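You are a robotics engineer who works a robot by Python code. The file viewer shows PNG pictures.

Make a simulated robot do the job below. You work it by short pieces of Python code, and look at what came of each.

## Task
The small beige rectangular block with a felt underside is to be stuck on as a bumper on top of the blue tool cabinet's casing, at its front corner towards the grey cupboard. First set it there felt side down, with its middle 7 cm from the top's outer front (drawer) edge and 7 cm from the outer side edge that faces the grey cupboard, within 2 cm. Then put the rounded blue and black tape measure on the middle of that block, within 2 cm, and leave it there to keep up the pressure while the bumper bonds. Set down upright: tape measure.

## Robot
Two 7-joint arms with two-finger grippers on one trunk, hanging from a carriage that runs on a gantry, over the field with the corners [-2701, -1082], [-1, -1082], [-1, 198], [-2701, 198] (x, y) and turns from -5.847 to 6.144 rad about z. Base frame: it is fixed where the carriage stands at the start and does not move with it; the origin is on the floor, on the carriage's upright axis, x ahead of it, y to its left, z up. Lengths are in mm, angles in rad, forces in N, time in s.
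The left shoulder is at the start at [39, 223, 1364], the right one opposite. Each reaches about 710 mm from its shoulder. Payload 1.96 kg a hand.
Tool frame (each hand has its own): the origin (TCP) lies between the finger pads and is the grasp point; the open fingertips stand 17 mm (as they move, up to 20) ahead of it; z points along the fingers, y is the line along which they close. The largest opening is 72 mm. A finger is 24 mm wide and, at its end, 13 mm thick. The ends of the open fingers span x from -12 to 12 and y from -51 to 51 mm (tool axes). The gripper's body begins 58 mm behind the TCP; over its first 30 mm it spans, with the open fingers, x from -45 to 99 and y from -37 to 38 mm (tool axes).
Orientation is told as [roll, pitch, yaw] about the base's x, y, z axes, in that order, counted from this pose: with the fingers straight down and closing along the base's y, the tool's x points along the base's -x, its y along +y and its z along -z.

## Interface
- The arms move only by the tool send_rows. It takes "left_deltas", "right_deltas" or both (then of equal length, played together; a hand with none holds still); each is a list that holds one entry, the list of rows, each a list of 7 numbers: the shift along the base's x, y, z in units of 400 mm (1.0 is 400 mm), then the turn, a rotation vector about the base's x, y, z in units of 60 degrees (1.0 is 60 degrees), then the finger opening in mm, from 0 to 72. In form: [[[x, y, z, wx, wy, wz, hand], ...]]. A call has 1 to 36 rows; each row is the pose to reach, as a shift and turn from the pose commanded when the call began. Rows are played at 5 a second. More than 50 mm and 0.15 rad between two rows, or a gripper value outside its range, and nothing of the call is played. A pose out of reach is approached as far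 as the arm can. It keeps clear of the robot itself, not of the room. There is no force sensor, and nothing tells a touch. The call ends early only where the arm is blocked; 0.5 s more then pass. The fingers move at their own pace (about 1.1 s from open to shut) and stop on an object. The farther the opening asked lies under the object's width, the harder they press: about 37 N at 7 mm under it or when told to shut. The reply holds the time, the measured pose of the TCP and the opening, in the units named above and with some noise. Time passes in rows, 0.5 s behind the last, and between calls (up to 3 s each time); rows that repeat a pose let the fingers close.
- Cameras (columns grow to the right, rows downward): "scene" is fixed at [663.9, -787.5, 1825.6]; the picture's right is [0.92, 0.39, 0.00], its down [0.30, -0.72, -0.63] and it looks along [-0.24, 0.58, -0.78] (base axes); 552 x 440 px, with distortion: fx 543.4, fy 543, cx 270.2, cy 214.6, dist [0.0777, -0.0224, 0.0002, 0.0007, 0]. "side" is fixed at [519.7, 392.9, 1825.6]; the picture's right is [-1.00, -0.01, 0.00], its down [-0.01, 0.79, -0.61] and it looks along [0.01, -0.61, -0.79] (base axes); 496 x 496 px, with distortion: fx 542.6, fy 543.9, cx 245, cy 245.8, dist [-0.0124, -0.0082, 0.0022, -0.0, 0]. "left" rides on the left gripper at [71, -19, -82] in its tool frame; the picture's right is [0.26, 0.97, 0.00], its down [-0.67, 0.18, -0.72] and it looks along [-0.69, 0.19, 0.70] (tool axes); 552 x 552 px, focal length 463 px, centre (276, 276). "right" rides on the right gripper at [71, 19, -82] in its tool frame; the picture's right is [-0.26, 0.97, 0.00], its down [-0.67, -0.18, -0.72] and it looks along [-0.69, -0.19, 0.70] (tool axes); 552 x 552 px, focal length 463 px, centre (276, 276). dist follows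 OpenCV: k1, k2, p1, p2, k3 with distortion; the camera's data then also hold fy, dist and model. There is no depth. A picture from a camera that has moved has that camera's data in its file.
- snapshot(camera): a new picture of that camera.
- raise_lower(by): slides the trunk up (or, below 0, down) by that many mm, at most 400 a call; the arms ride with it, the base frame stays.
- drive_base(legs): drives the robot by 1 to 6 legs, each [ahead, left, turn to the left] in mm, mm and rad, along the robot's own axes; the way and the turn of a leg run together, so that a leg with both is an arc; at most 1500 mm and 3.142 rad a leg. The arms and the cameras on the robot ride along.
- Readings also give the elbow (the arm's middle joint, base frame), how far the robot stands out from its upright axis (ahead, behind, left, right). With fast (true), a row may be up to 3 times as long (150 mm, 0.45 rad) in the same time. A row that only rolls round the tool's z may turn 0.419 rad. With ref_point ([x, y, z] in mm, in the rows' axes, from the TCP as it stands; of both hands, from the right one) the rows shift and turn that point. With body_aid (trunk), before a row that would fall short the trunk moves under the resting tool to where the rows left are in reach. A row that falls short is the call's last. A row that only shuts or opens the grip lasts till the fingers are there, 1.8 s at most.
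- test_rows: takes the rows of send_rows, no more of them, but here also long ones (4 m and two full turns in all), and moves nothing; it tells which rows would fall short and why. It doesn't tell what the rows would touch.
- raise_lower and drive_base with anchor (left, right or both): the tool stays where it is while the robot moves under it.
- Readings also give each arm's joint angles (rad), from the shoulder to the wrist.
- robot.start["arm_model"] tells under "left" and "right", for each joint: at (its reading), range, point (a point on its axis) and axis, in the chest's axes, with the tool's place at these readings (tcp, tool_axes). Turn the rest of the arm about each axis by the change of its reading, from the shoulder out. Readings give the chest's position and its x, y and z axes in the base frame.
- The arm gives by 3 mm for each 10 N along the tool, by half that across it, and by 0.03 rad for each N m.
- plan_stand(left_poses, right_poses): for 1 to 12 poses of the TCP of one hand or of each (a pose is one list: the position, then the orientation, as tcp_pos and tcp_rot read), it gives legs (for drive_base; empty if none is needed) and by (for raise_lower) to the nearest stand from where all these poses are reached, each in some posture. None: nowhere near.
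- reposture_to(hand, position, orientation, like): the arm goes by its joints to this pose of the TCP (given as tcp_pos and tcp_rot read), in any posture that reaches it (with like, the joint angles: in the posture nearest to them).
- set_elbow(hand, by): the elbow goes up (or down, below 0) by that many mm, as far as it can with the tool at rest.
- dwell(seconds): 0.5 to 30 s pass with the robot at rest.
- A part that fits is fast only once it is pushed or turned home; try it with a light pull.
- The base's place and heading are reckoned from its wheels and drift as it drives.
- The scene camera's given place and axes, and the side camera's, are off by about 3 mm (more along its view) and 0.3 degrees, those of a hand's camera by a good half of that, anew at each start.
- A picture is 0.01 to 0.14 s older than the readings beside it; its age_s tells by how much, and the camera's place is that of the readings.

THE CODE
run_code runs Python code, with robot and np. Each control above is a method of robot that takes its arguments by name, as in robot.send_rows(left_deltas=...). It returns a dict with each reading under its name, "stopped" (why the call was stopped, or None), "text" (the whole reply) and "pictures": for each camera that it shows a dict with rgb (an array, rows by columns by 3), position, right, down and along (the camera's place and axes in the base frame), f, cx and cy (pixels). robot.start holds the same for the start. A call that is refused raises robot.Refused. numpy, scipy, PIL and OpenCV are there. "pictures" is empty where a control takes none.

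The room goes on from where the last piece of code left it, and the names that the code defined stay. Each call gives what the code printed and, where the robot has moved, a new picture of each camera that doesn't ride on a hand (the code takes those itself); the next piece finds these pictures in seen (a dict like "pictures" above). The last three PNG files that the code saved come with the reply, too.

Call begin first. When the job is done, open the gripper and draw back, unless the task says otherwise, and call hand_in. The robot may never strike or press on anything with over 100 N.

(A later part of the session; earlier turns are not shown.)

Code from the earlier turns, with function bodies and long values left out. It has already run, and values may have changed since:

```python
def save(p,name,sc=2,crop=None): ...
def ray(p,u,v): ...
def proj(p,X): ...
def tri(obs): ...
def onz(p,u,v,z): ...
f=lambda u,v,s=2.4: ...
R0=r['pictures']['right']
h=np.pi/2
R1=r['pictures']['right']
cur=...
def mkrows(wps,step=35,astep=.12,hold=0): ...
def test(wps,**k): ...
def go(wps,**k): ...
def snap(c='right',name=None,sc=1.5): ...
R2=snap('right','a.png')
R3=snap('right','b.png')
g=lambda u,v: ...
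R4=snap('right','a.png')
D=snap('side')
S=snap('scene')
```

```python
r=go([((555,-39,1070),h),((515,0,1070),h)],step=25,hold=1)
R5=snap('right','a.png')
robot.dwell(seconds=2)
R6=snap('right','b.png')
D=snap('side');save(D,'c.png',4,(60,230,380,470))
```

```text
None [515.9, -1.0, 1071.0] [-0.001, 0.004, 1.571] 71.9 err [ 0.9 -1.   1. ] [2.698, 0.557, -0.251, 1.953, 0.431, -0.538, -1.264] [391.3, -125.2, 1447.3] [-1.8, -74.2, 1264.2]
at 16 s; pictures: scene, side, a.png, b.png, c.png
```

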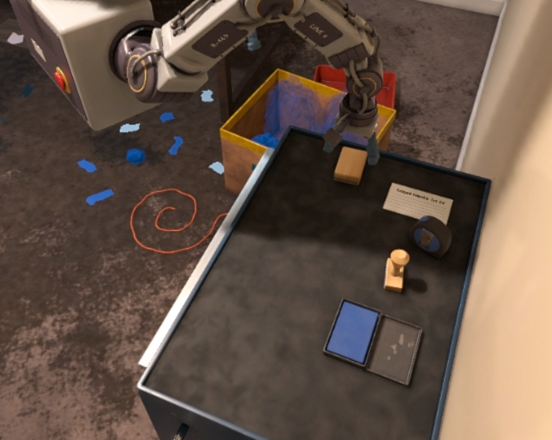

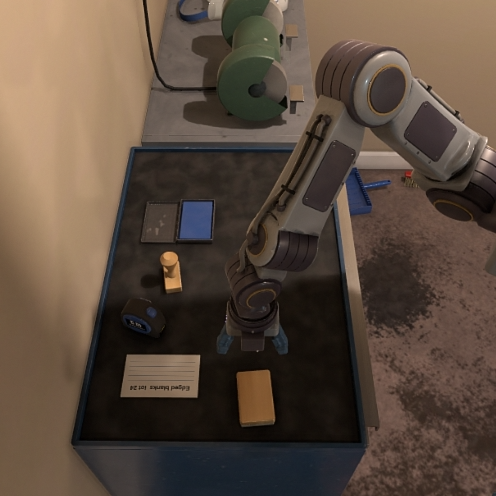

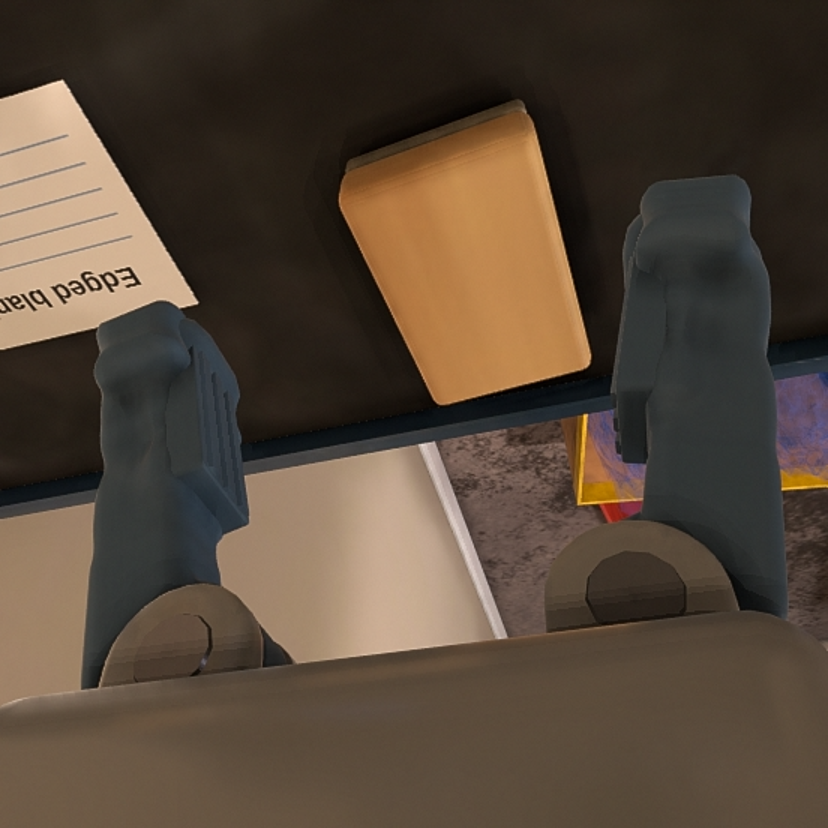

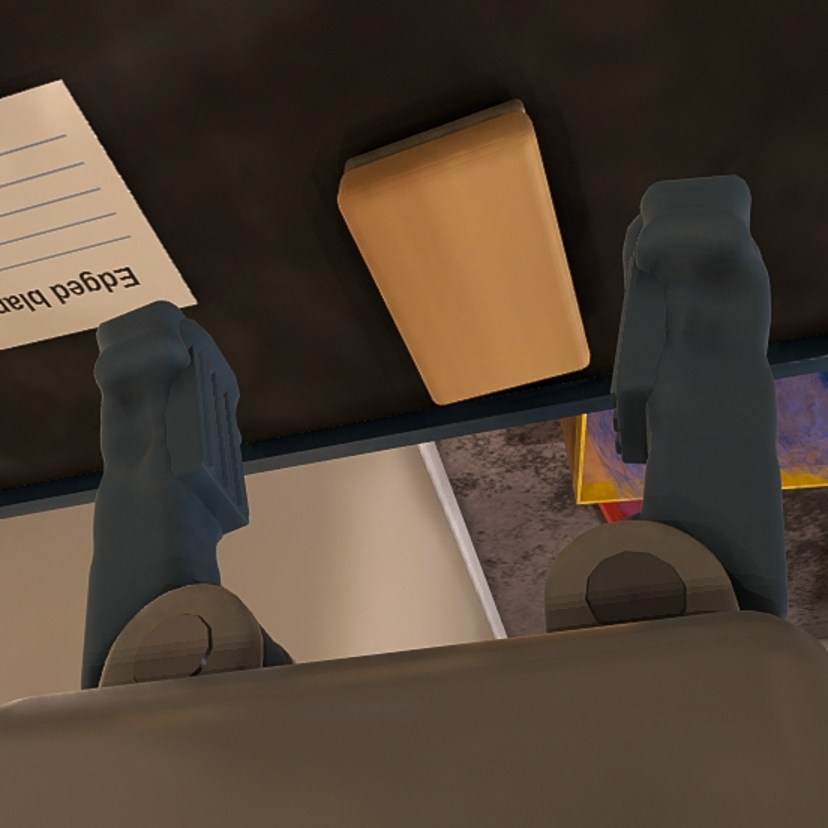

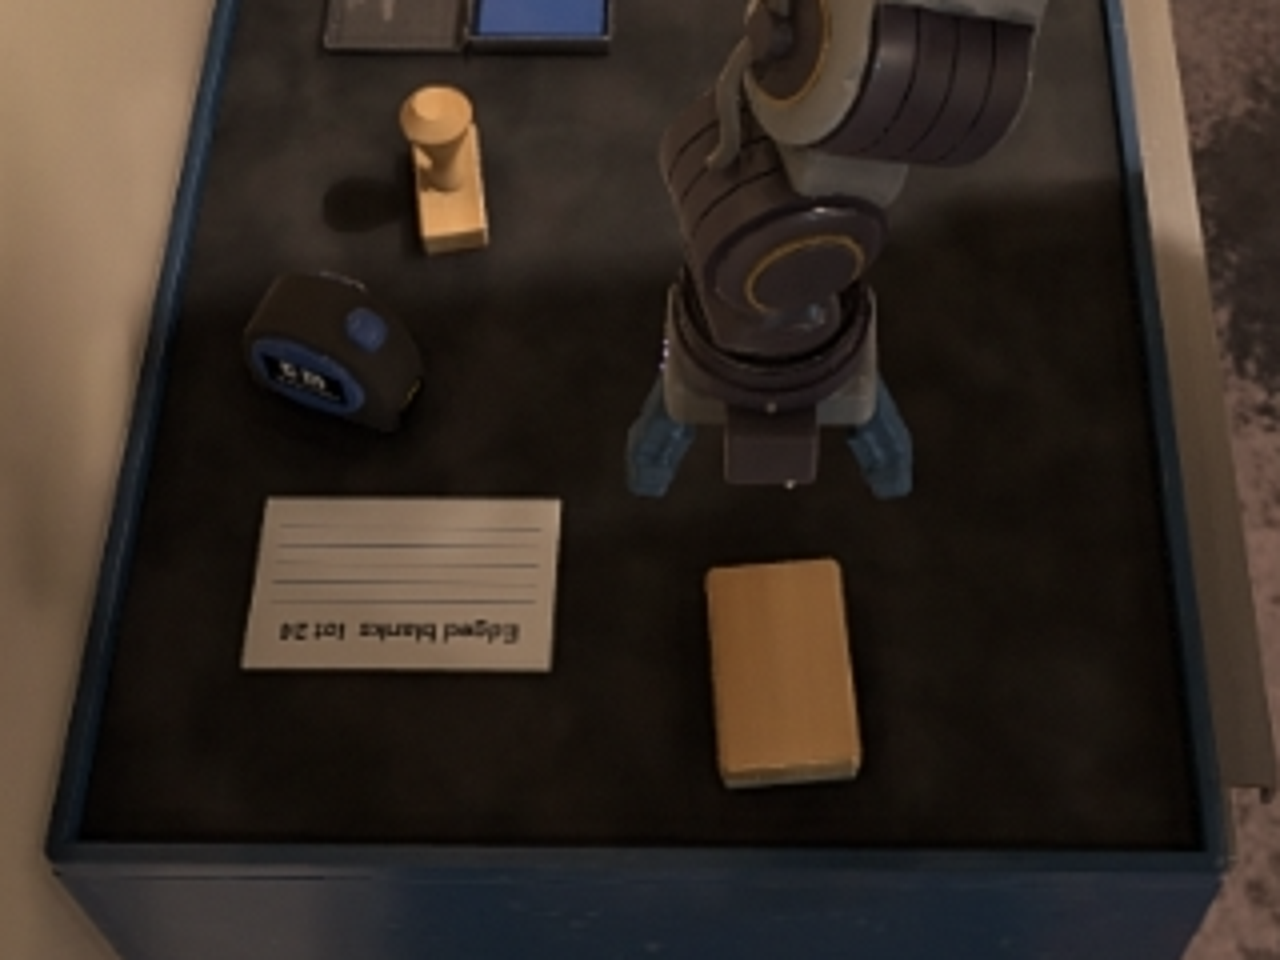

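```python
C=np.array([onz(R6,*g(*a),983) for a in [(436,408),(337,202),(533,133),(593,368)]]);print(C,C.mean(0))
d=(C[0]-C[1])+(C[3]-C[2]);yawb=np.arctan2(d[1],d[0]);print(yawb)
print([onz(R6,*g(*a),960) for a in [(347,160),(521,98)]])
print('card1',tri([(R6,*g(197,305)),(R3,*g(372,440)),(R4,*g(330,479))]),'card3',tri([(R6,*g(62,80)),(R3,*g(303,292)),(R4,*g(220,284))]))
bc=C.mean(0)
r=go([((bc[0],bc[1]-1,1060),yawb),((bc[0],bc[1]-1,1020),yawb)],step=20,hold=1)
R7=snap('right','a.png')
```

```text
[[533.4  94.2 983. ]
 [540.1  12.2 983. ]
 [487.1   7.5 983. ]
 [479.6  89.9 983. ]] [510.05  50.95 983.  ]
1.656957177084847
[array([538.8,  11.9, 960. ]), array([487.7,   7.8, 960. ])]
card1 (array([606. ,  47.5, 959.3]), [0.5, 0.8, 1.2]) card3 (array([605.5, -29. , 959.8]), [0.8, 0.6, 1.3])
None [510.4, 50.7, 1020.9] [0.003, 0.007, 1.656] 71.9 err [0.4 0.8 0.9] [2.407, 0.518, -0.086, 1.815, 0.361, -0.478, -1.218] [411.1, -75.3, 1414.0] [-1.8, -74.2, 1264.2]
at 18 s; pictures: scene, side, a.png
```

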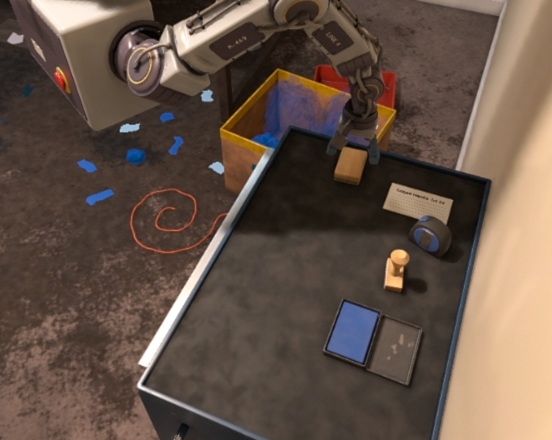

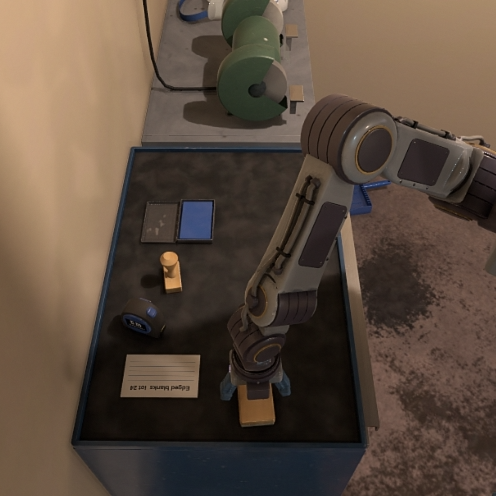

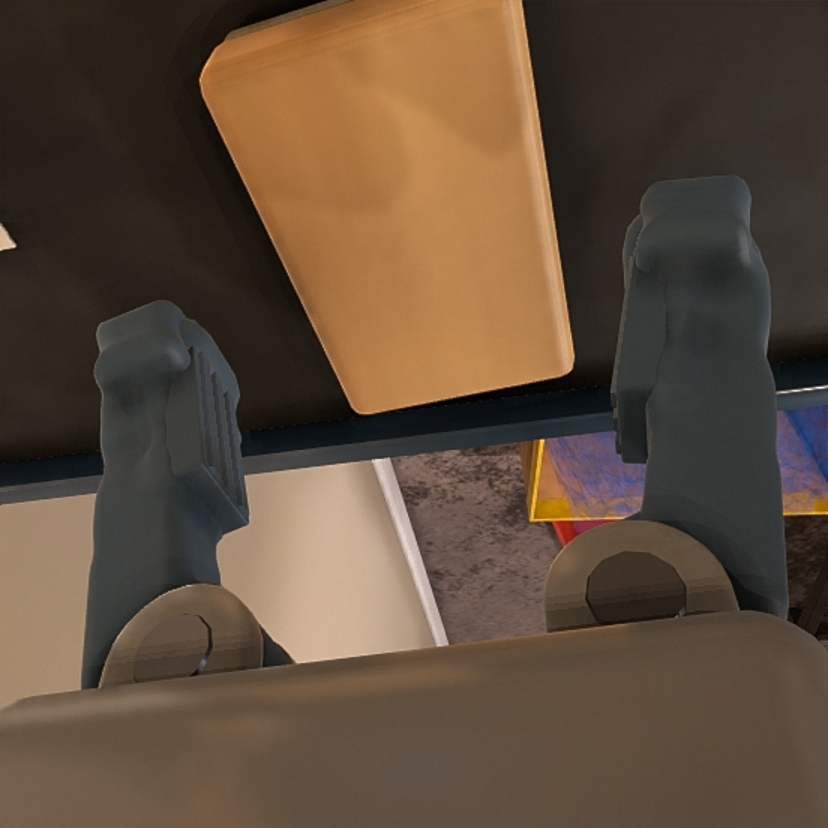

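```python
print(tri([(R6,*g(436,408)),(R7,*g(358,418))]),tri([(R6,*g(593,368)),(R7,*g(576,375))]),tri([(R6,*g(337,202)),(R7,*g(198,82))]))
r=go([((bc[0],bc[1]-1,982),yawb)],step=12,hold=1)
R8=snap('right','a.png')
```

```text
(array([533.9,  96.1, 980.8]), [0.1, 0.1]) (array([477.4, 110.6, 960.8]), [0.3, 0.3]) (array([540.7,  13.1, 981.5]), [0.2, 0.2])
None [511.2, 49.7, 981.9] [0.001, 0.005, 1.655] 71.9 err [ 1.2 -0.2 -0.1] [2.272, 0.534, -0.058, 1.77, 0.318, -0.403, -1.21] [422.6, -60.2, 1388.4] [-1.8, -74.2, 1264.2]
at 19 s; pictures: scene, side, a.png
```

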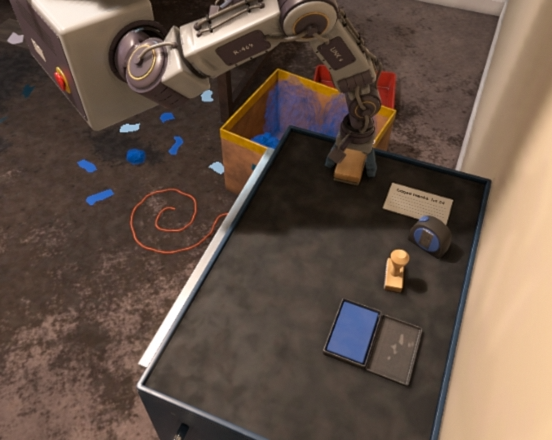

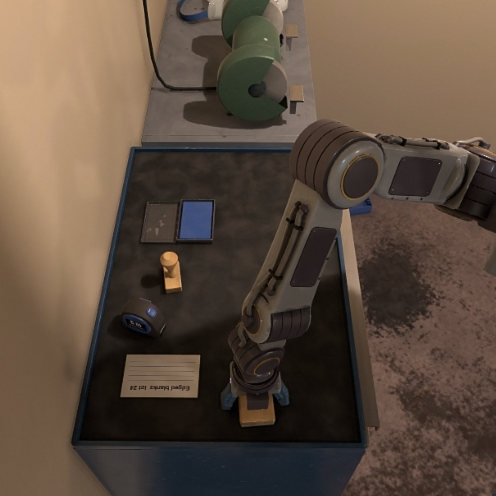

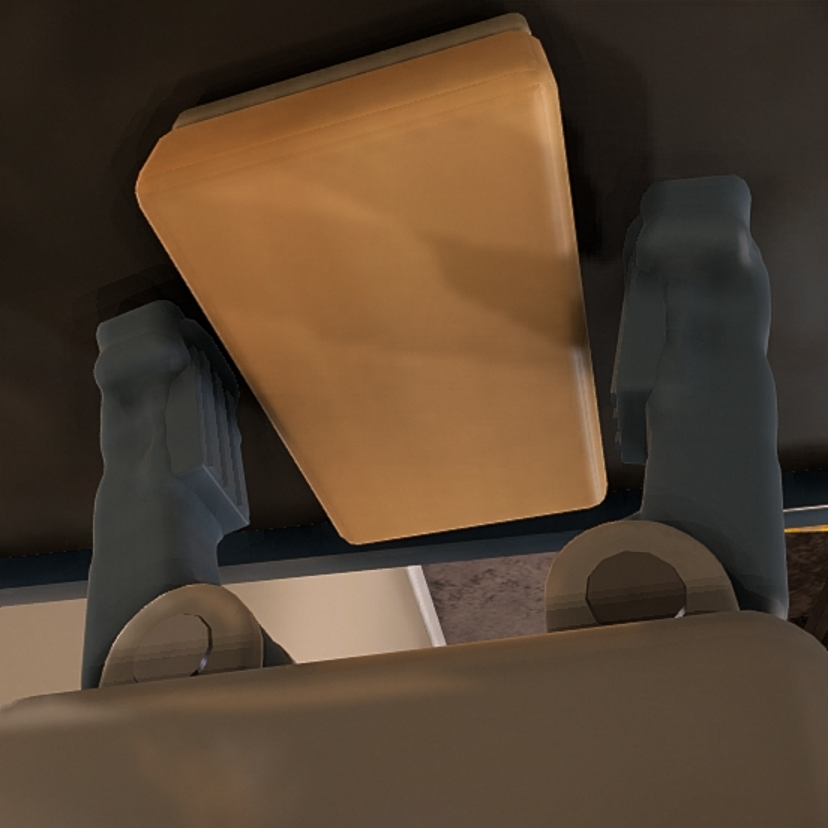

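```python
r=go([(cur['p'],cur['R'],44)],hold=2)
R9=snap('right','a.png')
r=go([(cur['p']+[0,0,20],cur['R']),(cur['p']+[0,-10,80],cur['R'])],step=15,hold=1)
R10=snap('right','b.png')
test([((540,-100,1062),h),((480,-300,1062),h),((408,-484,1050),h),((408,-484,982),h)],step=40)
```

```text
None [511.1, 49.7, 981.6] [0.001, 0.003, 1.655] 57.8 err [ 1.1 -0.2 -0.4] [2.272, 0.536, -0.058, 1.77, 0.318, -0.403, -1.21] [422.6, -60.0, 1385.8] [-1.8, -74.2, 1264.2]
None [509.4, 40.0, 1062.6] [0.001, 0.001, 1.655] 57.8 err [-0.6  0.   0.6] [2.573, 0.49, -0.15, 1.881, 0.379, -0.555, -1.237] [394.7, -91.7, 1440.3] [-1.8, -74.2, 1264.2]
17 every row is in reach
at 22 s; pictures: scene, side, a.png, b.png
```

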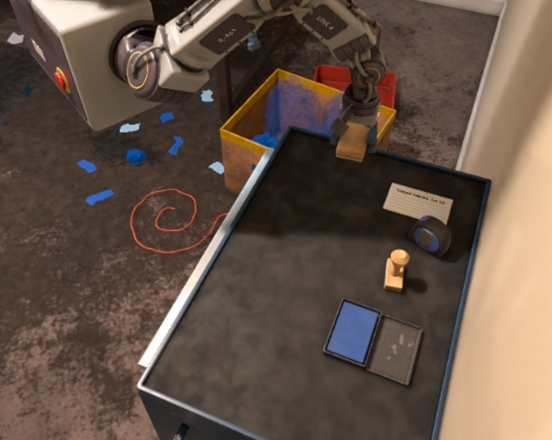

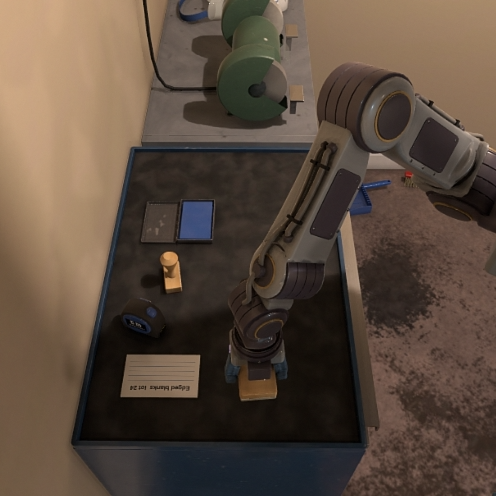

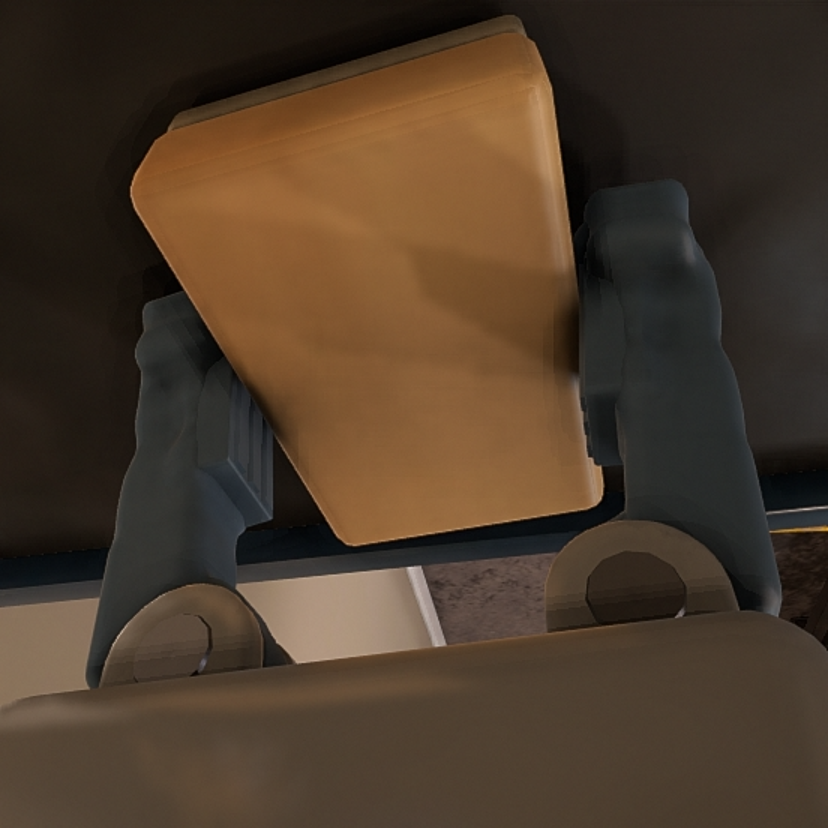

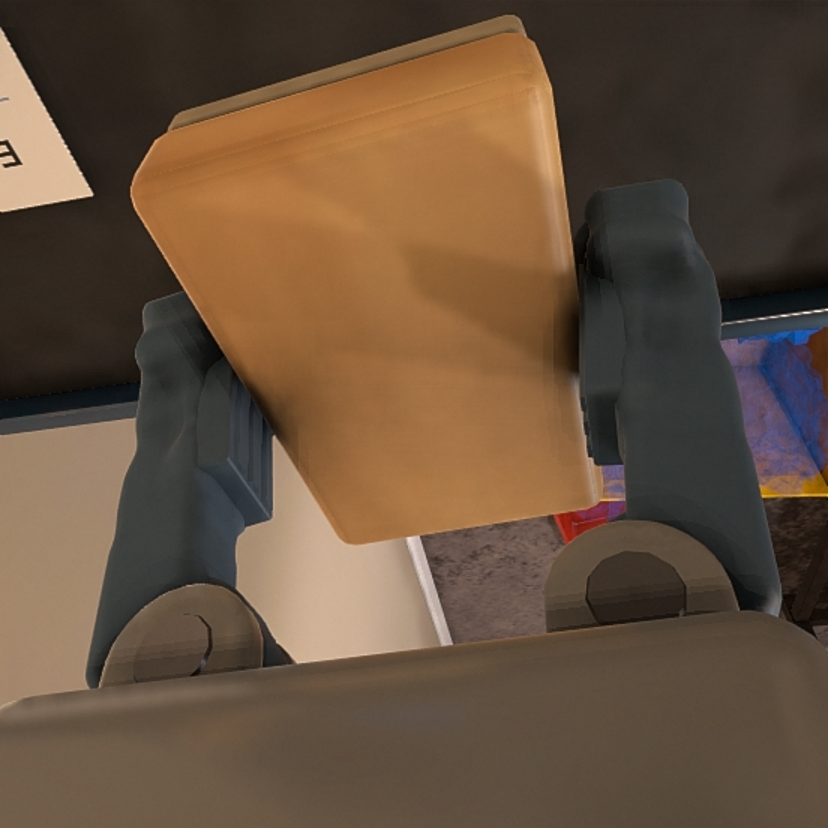

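```python
r=go([((540,-100,1062),h),((480,-300,1062),h),((408,-484,1040),h)],step=30,hold=1)
R11=snap('right','a.png')
D=snap('side');save(D,'b.png',7,(225,115,375,245))
S=snap('scene');save(S,'c.png',6,(110,270,280,440))
test([((400,-484,1050),.8),((380,-484,1060),0)],step=40)
```

```text
None [409.0, -485.5, 1039.3] [-0.003, 0.001, 1.574] 57.8 err [ 1.  -1.5 -0.7] [2.738, 1.272, -2.442, 1.562, -1.293, -0.272, -1.983] [431.8, -278.3, 1322.8] [-0.6, -74.1, 1263.2]
14 every row is in reach
at 27 s; pictures: scene, side, a.png, b.png, c.png
```

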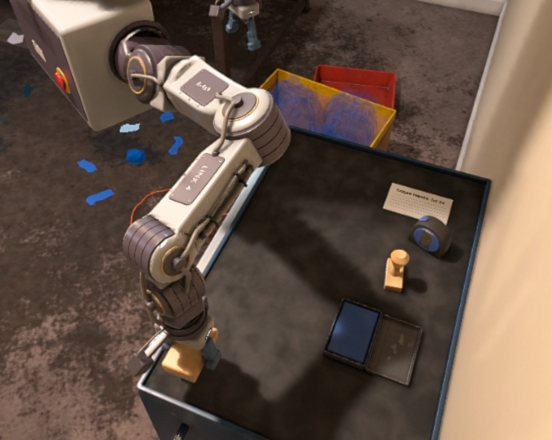

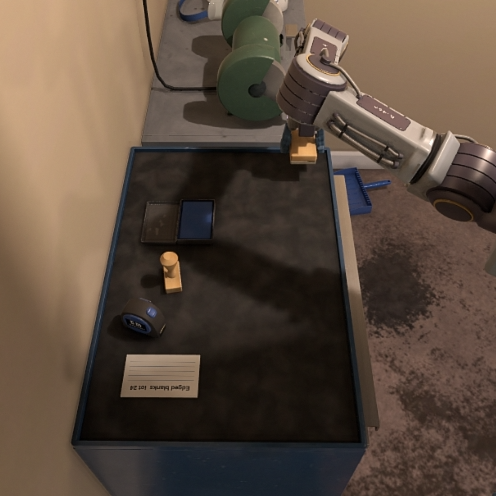

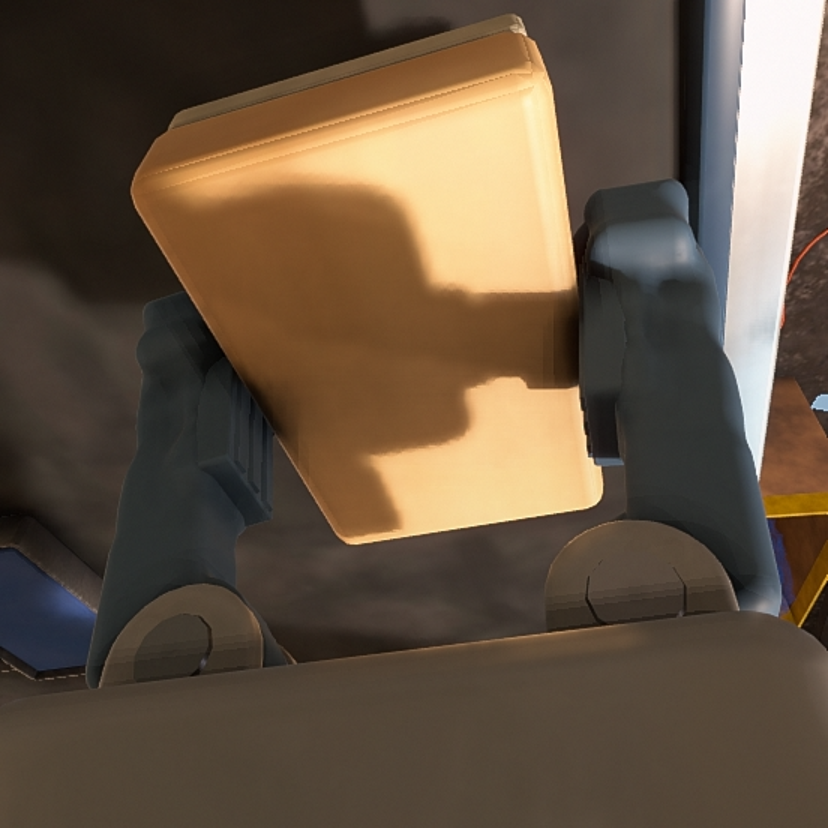

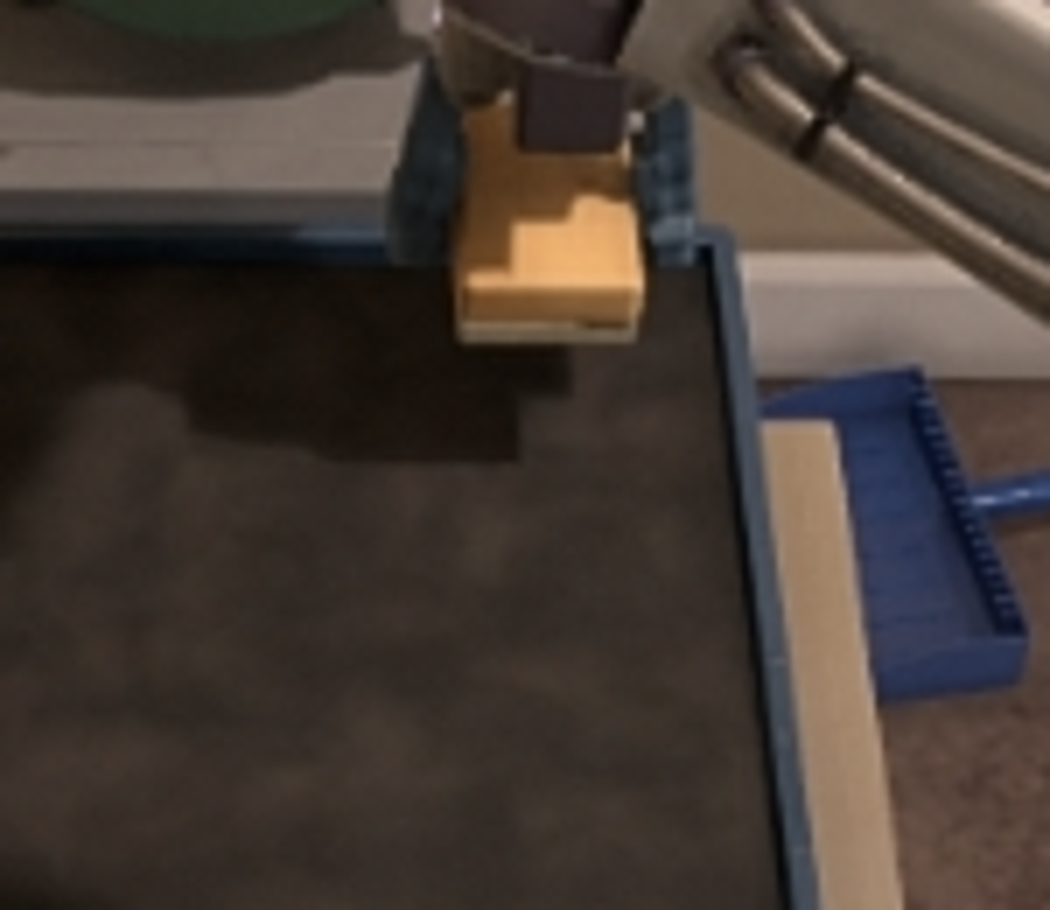

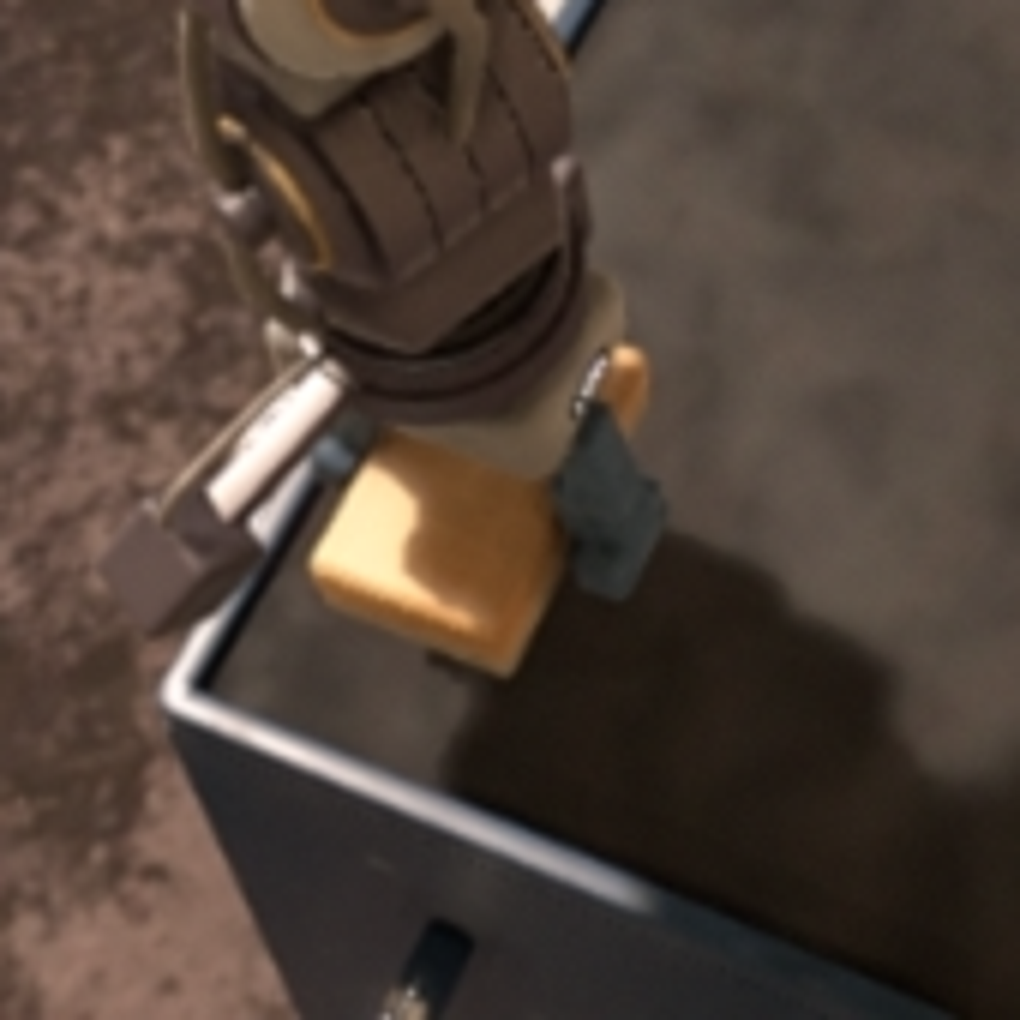

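```python
print('front edge hand',[onz(R11,*g(*a),968) for a in [(745,2),(738,140),(727,300)]])
cs=lambda u,v:(110+(u+.5)/6-.5,270+(v+.5)/6-.5)
cd=lambda u,v:(225+(u+.5)/7-.5,115+(v+.5)/7-.5)
print('corner',tri([(S,*cs(158,703)),(D,*cd(733,229))]))
print('scene edge',[onz(S,*cs(*a),967) for a in [(158,703),(400,808),(650,918),(560,25)]])
print('side edge',[onz(D,*cd(*a),967) for a in [(733,229),(350,229),(20,229),(818,900)]])
zt=1039.3-0.5
print('blk scene',[onz(S,*cs(*a),zt) for a in [(305,570),(510,652),(648,352)]])
print('blk side',[onz(D,*cd(*a),zt) for a in [(456,285),(645,285)]])
print('blk tri',tri([(S,*cs(648,352)),(D,*cd(456,285))]))
print('blk hand',[onz(R11,*g(*a),zt) for a in [(343,549),(128,195),(555,82),(605,505)]])
print('R0 edges',[onz(R0,*g(*a),968) for a in [(0,255),(90,372),(230,540),(290,610)]])
```

```text
front edge hand [array([ 339. , -499.9,  968. ]), array([ 338.5, -471.2,  968. ]), array([ 338.6, -425.7,  968. ])]
corner (array([ 334.9, -557.1,  965.8]), [1.6, 1.6])
scene edge [array([ 333.7, -557.5,  967. ]), array([ 407.1, -557.5,  967. ]), array([ 480. , -557.5,  967. ]), array([ 334. , -326.1,  967. ])]
side edge [array([ 336.8, -555. ,  967. ]), array([ 463.7, -553.1,  967. ]), array([ 573. , -551.7,  967. ]), array([ 335.5, -274.4,  967. ])]
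blk scene [array([ 377.1, -533.6, 1038.8]), array([ 434.8, -532.8, 1038.8]), array([ 430.1, -446.7, 1038.8])]
blk side [array([ 437.2, -449.9, 1038.8]), array([ 380.5, -450.7, 1038.8])]
blk tri (array([ 434.3, -447.9, 1041.8]), [3.2, 3.2])
blk hand [array([ 437.7, -438.8, 1038.8]), array([ 437.7, -523. , 1038.8]), array([ 383. , -522.9, 1038.8]), array([ 383. , -440.5, 1038.8])]
R0 edges [array([ 368.8, -549.6,  968. ]), array([ 461.1, -552.4,  968. ]), array([ 664.2, -549.6,  968. ]), array([ 791.1, -546.2,  968. ])]
at 27 s; pictures: none, as the robot has not moved
```

```python
r=go([((406,-481.5,1000),h)],step=14)
r=go([((406,-481.5,981.5),h)],step=5,hold=2)
R12=snap('right','a.png')
```

```text
None [405.6, -481.4, 1000.0] [-0.003, 0.001, 1.574] 57.8 err [-0.4  0.1  0. ] [2.588, 1.353, -2.248, 1.562, -1.243, -0.185, -1.988] [436.0, -285.3, 1301.7] [-0.6, -74.2, 1263.2]
None [406.0, -480.7, 982.5] [-0.003, 0.001, 1.574] 57.8 err [0.  0.8 1. ] [2.595, 1.381, -2.199, 1.543, -1.185, -0.169, -1.988] [436.8, -286.7, 1294.7] [-0.6, -74.2, 1263.2]
at 29 s; pictures: scene, side, a.png
```

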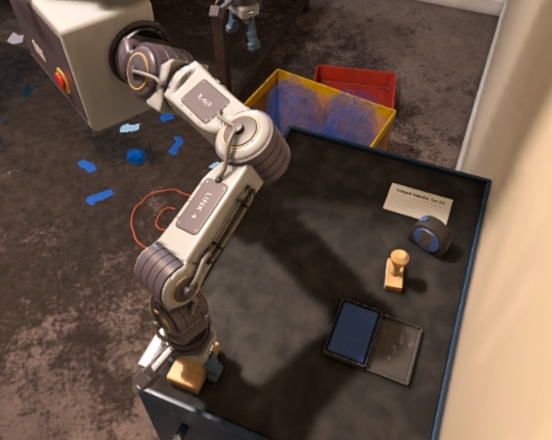

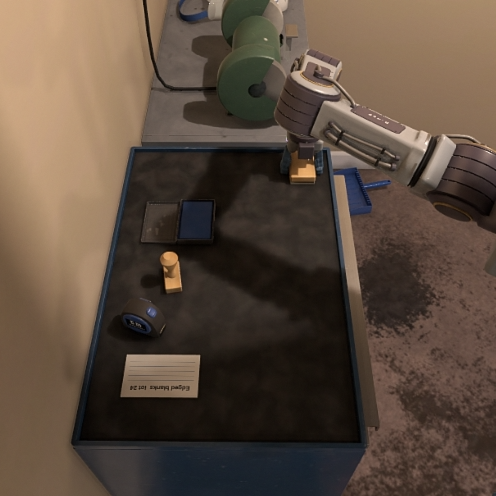

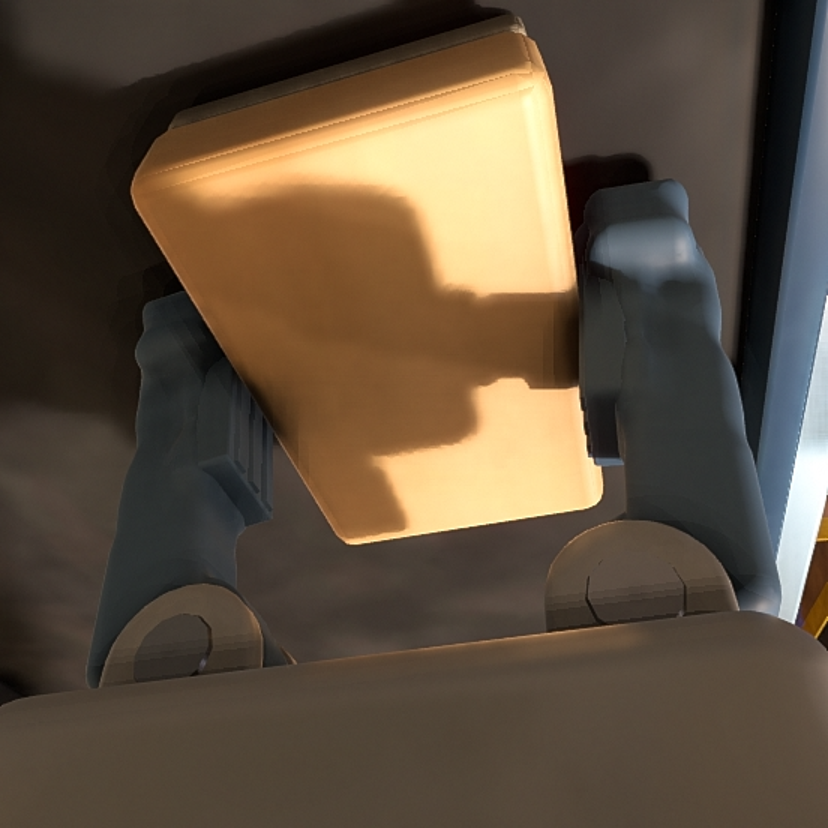

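```python
r=go([((407,-482,979.5),h)],hold=1)
r=go([(cur['p'],h,72)],hold=2)
r=go([((407,-482,1010),h),((407,-482,1060),h)],step=17,hold=1)
R13=snap('right','a.png')
test([((480,-300,1090),1.0),((600,-130,1100),0),((650,-70,1100),-.4)],step=35)
```

```text
None [406.4, -481.1, 982.2] [0.0, 0.003, 1.572] 57.8 err [-0.6  0.9  2.7] [2.595, 1.381, -2.194, 1.543, -1.178, -0.171, -1.984] [436.8, -286.7, 1294.7] [-0.7, -74.1, 1263.3]
None [408.2, -481.6, 979.7] [0.0, 0.003, 1.572] 72.1 err [1.2 0.4 0.2] [2.597, 1.381, -2.187, 1.539, -1.169, -0.173, -1.983] [436.8, -286.7, 1294.7] [-0.6, -74.2, 1263.2]
None [409.4, -482.1, 1060.0] [0.0, 0.005, 1.572] 72.1 err [ 2.4 -0.1  0. ] [2.567, 1.295, -2.419, 1.557, -1.44, -0.23, -1.944] [436.1, -272.9, 1320.0] [-1.2, -72.4, 1263.2]
19 every row is in reach
at 32 s; pictures: scene, side, a.png
```

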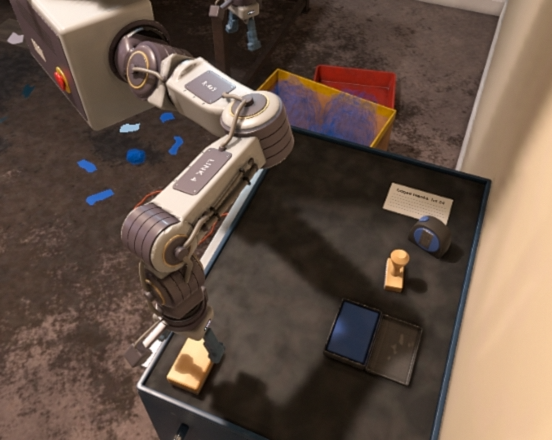

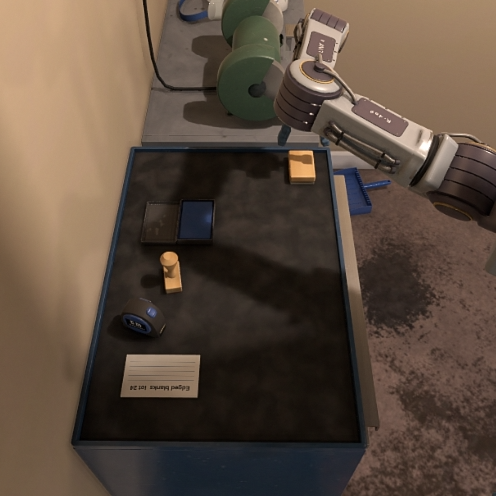

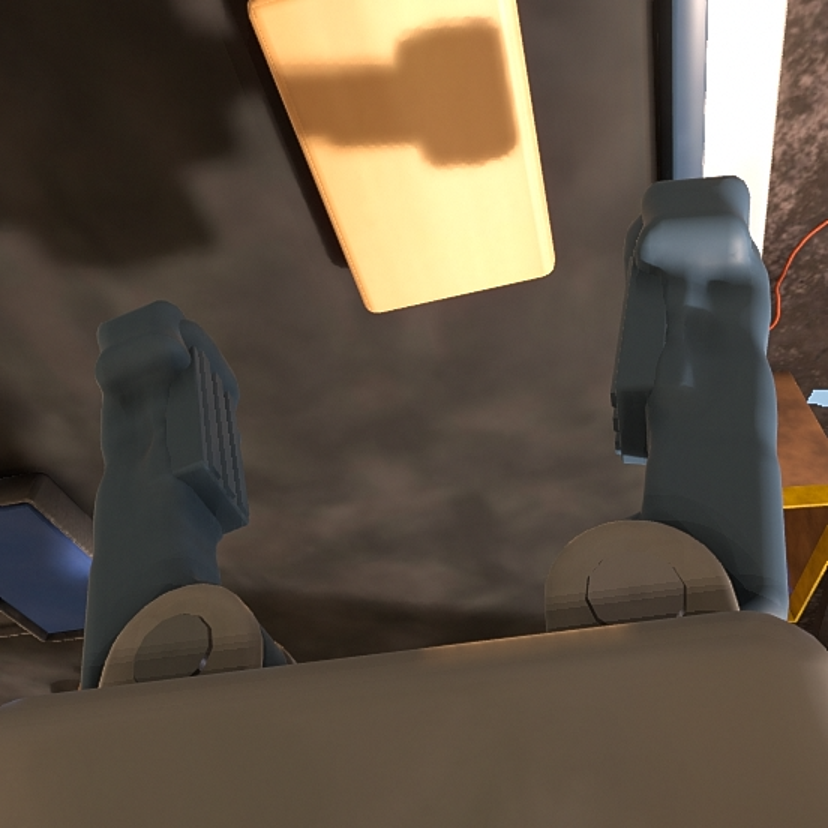

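```python
print('blk hand',[onz(R13,*g(*a),982) for a in [(370,316),(246,5),(557,272)]],'edge',onz(R13,*g(707,80),968))
r=go([((480,-300,1090),1.0),((600,-130,1100),0),((650,-70,1100),-.4)],step=35,hold=1)
R14=snap('right','a.png')
D=snap('side');save(D,'b.png',10,(260,130,360,210))
S=snap('scene');save(S,'c.png',8,(125,310,255,430))
```

```text
blk hand [array([ 434. , -437.6,  982. ]), array([ 434.3, -520.7,  982. ]), array([ 380.1, -438.5,  982. ])] edge [ 337.8 -474.   968. ]
None [648.7, -70.2, 1099.4] [-0.002, 0.002, -0.4] 72.1 err [-1.3 -0.2 -0.6] [2.34, 0.492, -0.899, 1.321, -0.59, -0.88, 0.963] [421.1, -81.7, 1404.1] [-1.9, -73.8, 1264.4]
at 37 s; pictures: scene, side, a.png, b.png, c.png
```

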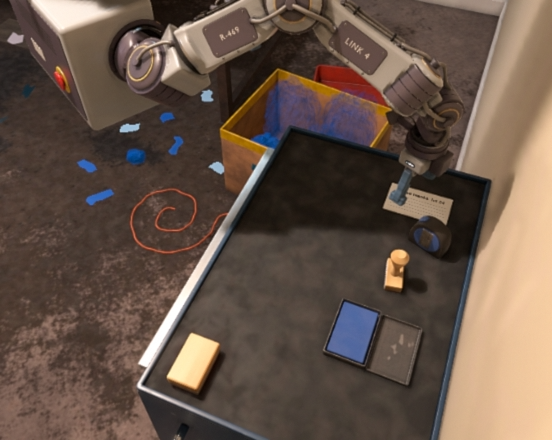

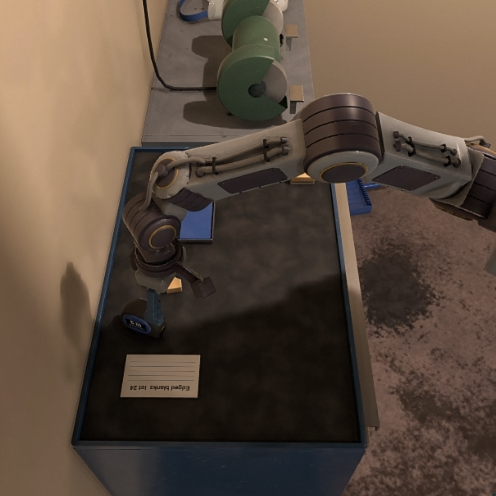

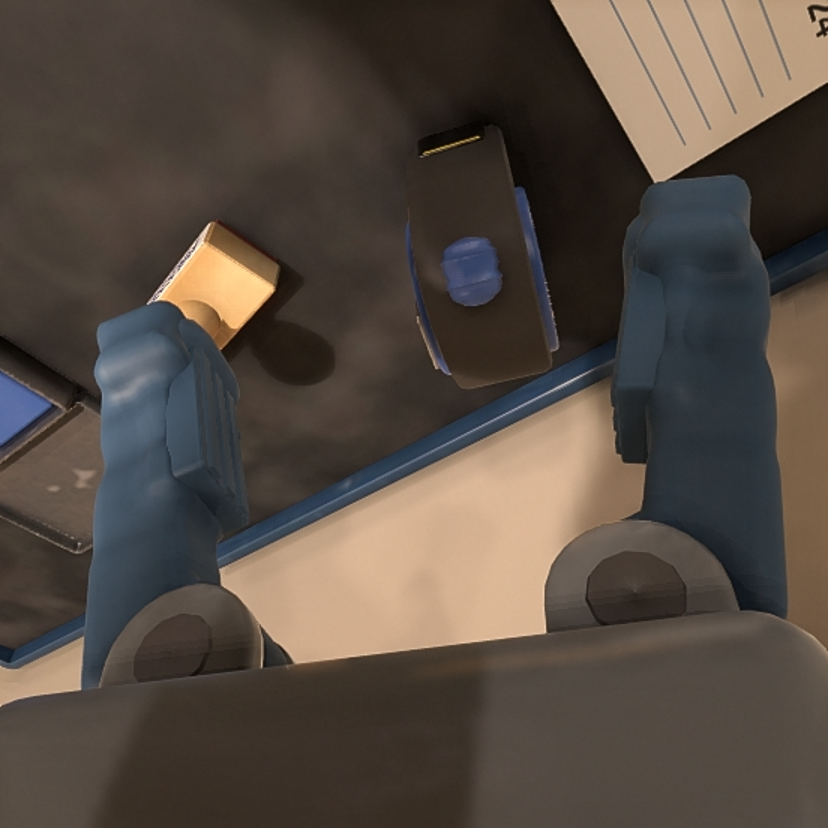

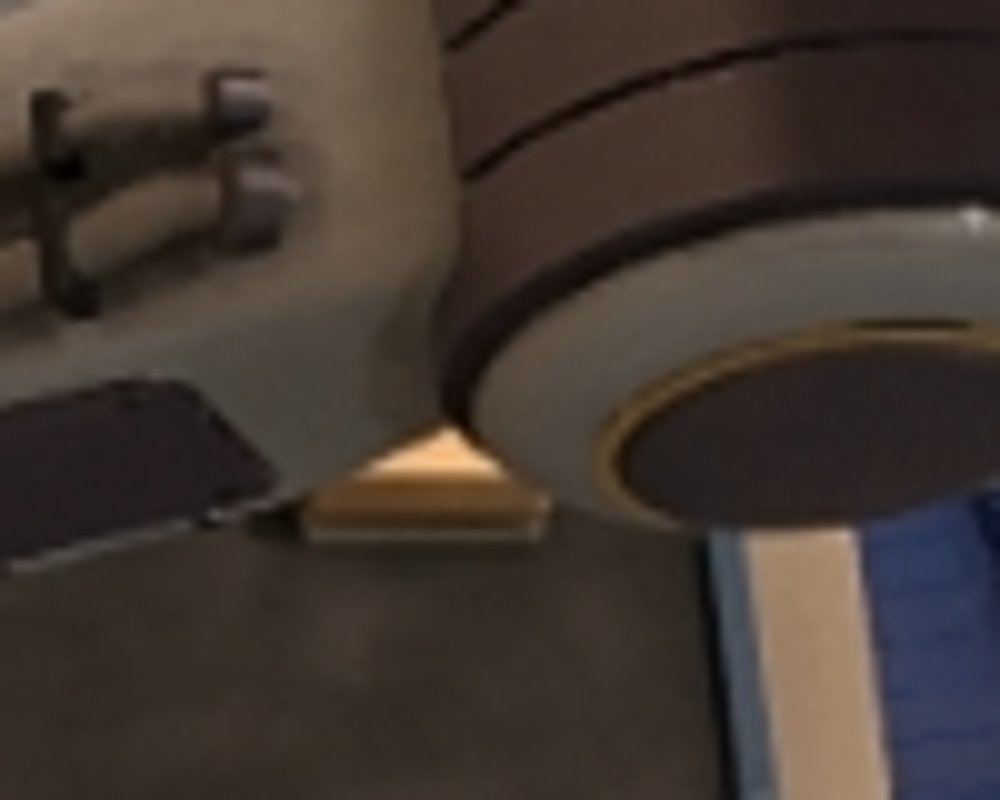

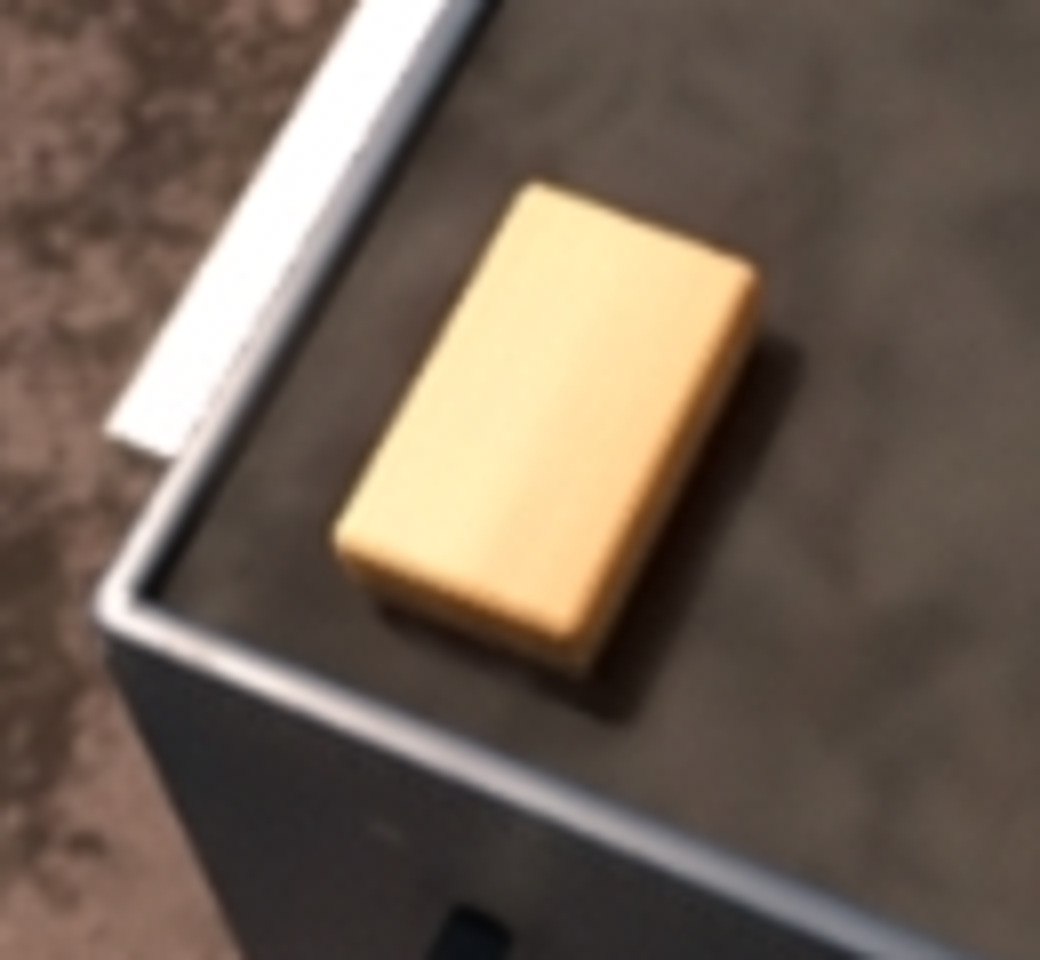

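```python
cs8=lambda u,v:(125+(u+.5)/8-.5,310+(v+.5)/8-.5)
B=np.array([onz(S,*cs8(*a),980) for a in [(528,178),(762,268),(570,643),(328,540)]]);cn=onz(S,*cs8(92,620),966)
print(B,B.mean(0),cn,B.mean(0)-cn)
print('hook',tri([(R2,*g(298,374)),(R3,*g(20,217)),(R14,*g(421,155))]),tri([(R2,*g(344,386)),(R3,*g(38,269)),(R14,*g(482,136))]))
print('btn',tri([(R2,*g(299,493)),(R14,*g(472,271))]))
r=go([((685,-84,1080),-.42)],step=25,hold=1)
R15=snap('right','a.png')
print(r['text'])
```

```text
[[ 373.3 -444.7  980. ]
 [ 428.2 -444.1  980. ]
 [ 428.4 -529.7  980. ]
 [ 373.9 -529.7  980. ]] [ 400.95 -487.05  980.  ] [ 333.8 -557.6  966. ] [67.15 70.55 14.  ]
hook (array([669. , -83. , 973.7]), [1.4, 1.4, 1.2]) (array([676.9, -65.3, 971.3]), [1.1, 1.2, 0.9])
btn (array([ 687.6,  -79.2, 1019.8]), [0.8, 0.8])
None [684.5, -81.8, 1078.5] [-0.002, 0.003, -0.417] 72.1 err [-0.5  2.2 -1.5] [2.234, 0.663, -0.798, 1.065, -0.557, -0.97, 0.967] [445.2, -105.8, 1366.7] [-1.9, -73.8, 1264.4]
clock: 37.7
left_tcp_pos: [166.4, 256.3, 1089.2]
left_tcp_rot: [-0.001, 0.0, 1.034]
left_grip_width: 72.1
left_joint angles: [2.351, -0.087, 0.785, 1.726, 0.618, -0.654, 0.248]
left_elbow: [-30.7, 220.5, 1430.0]
right_tcp_pos: [684.5, -81.8, 1078.5]
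right_tcp_rot: [-0.002, 0.003, -0.417]
right_grip_width: 72.1
right_joint angles: [2.234, 0.663, -0.798, 1.065, -0.557, -0.97, 0.967]
right_elbow: [445.2, -105.8, 1366.7]
right joints allow a turn about the tool's z of: [3.665, -4.887]
trunk travel left (down, up): [-587.0, 253.0]
robot x, y, heading: [-2.0, -75.4, 1.033]
stands out: [414.0, 94.0, 282.0, 640.0]
chest position: [-1.9, -73.8, 1264.4]
chest axes: [[0.5126, 0.8586, 0.0], [-0.8586, 0.5126, 0.0], [0.0, 0.0, 1.0]]
at 38 s; pictures: scene, side, a.png
```

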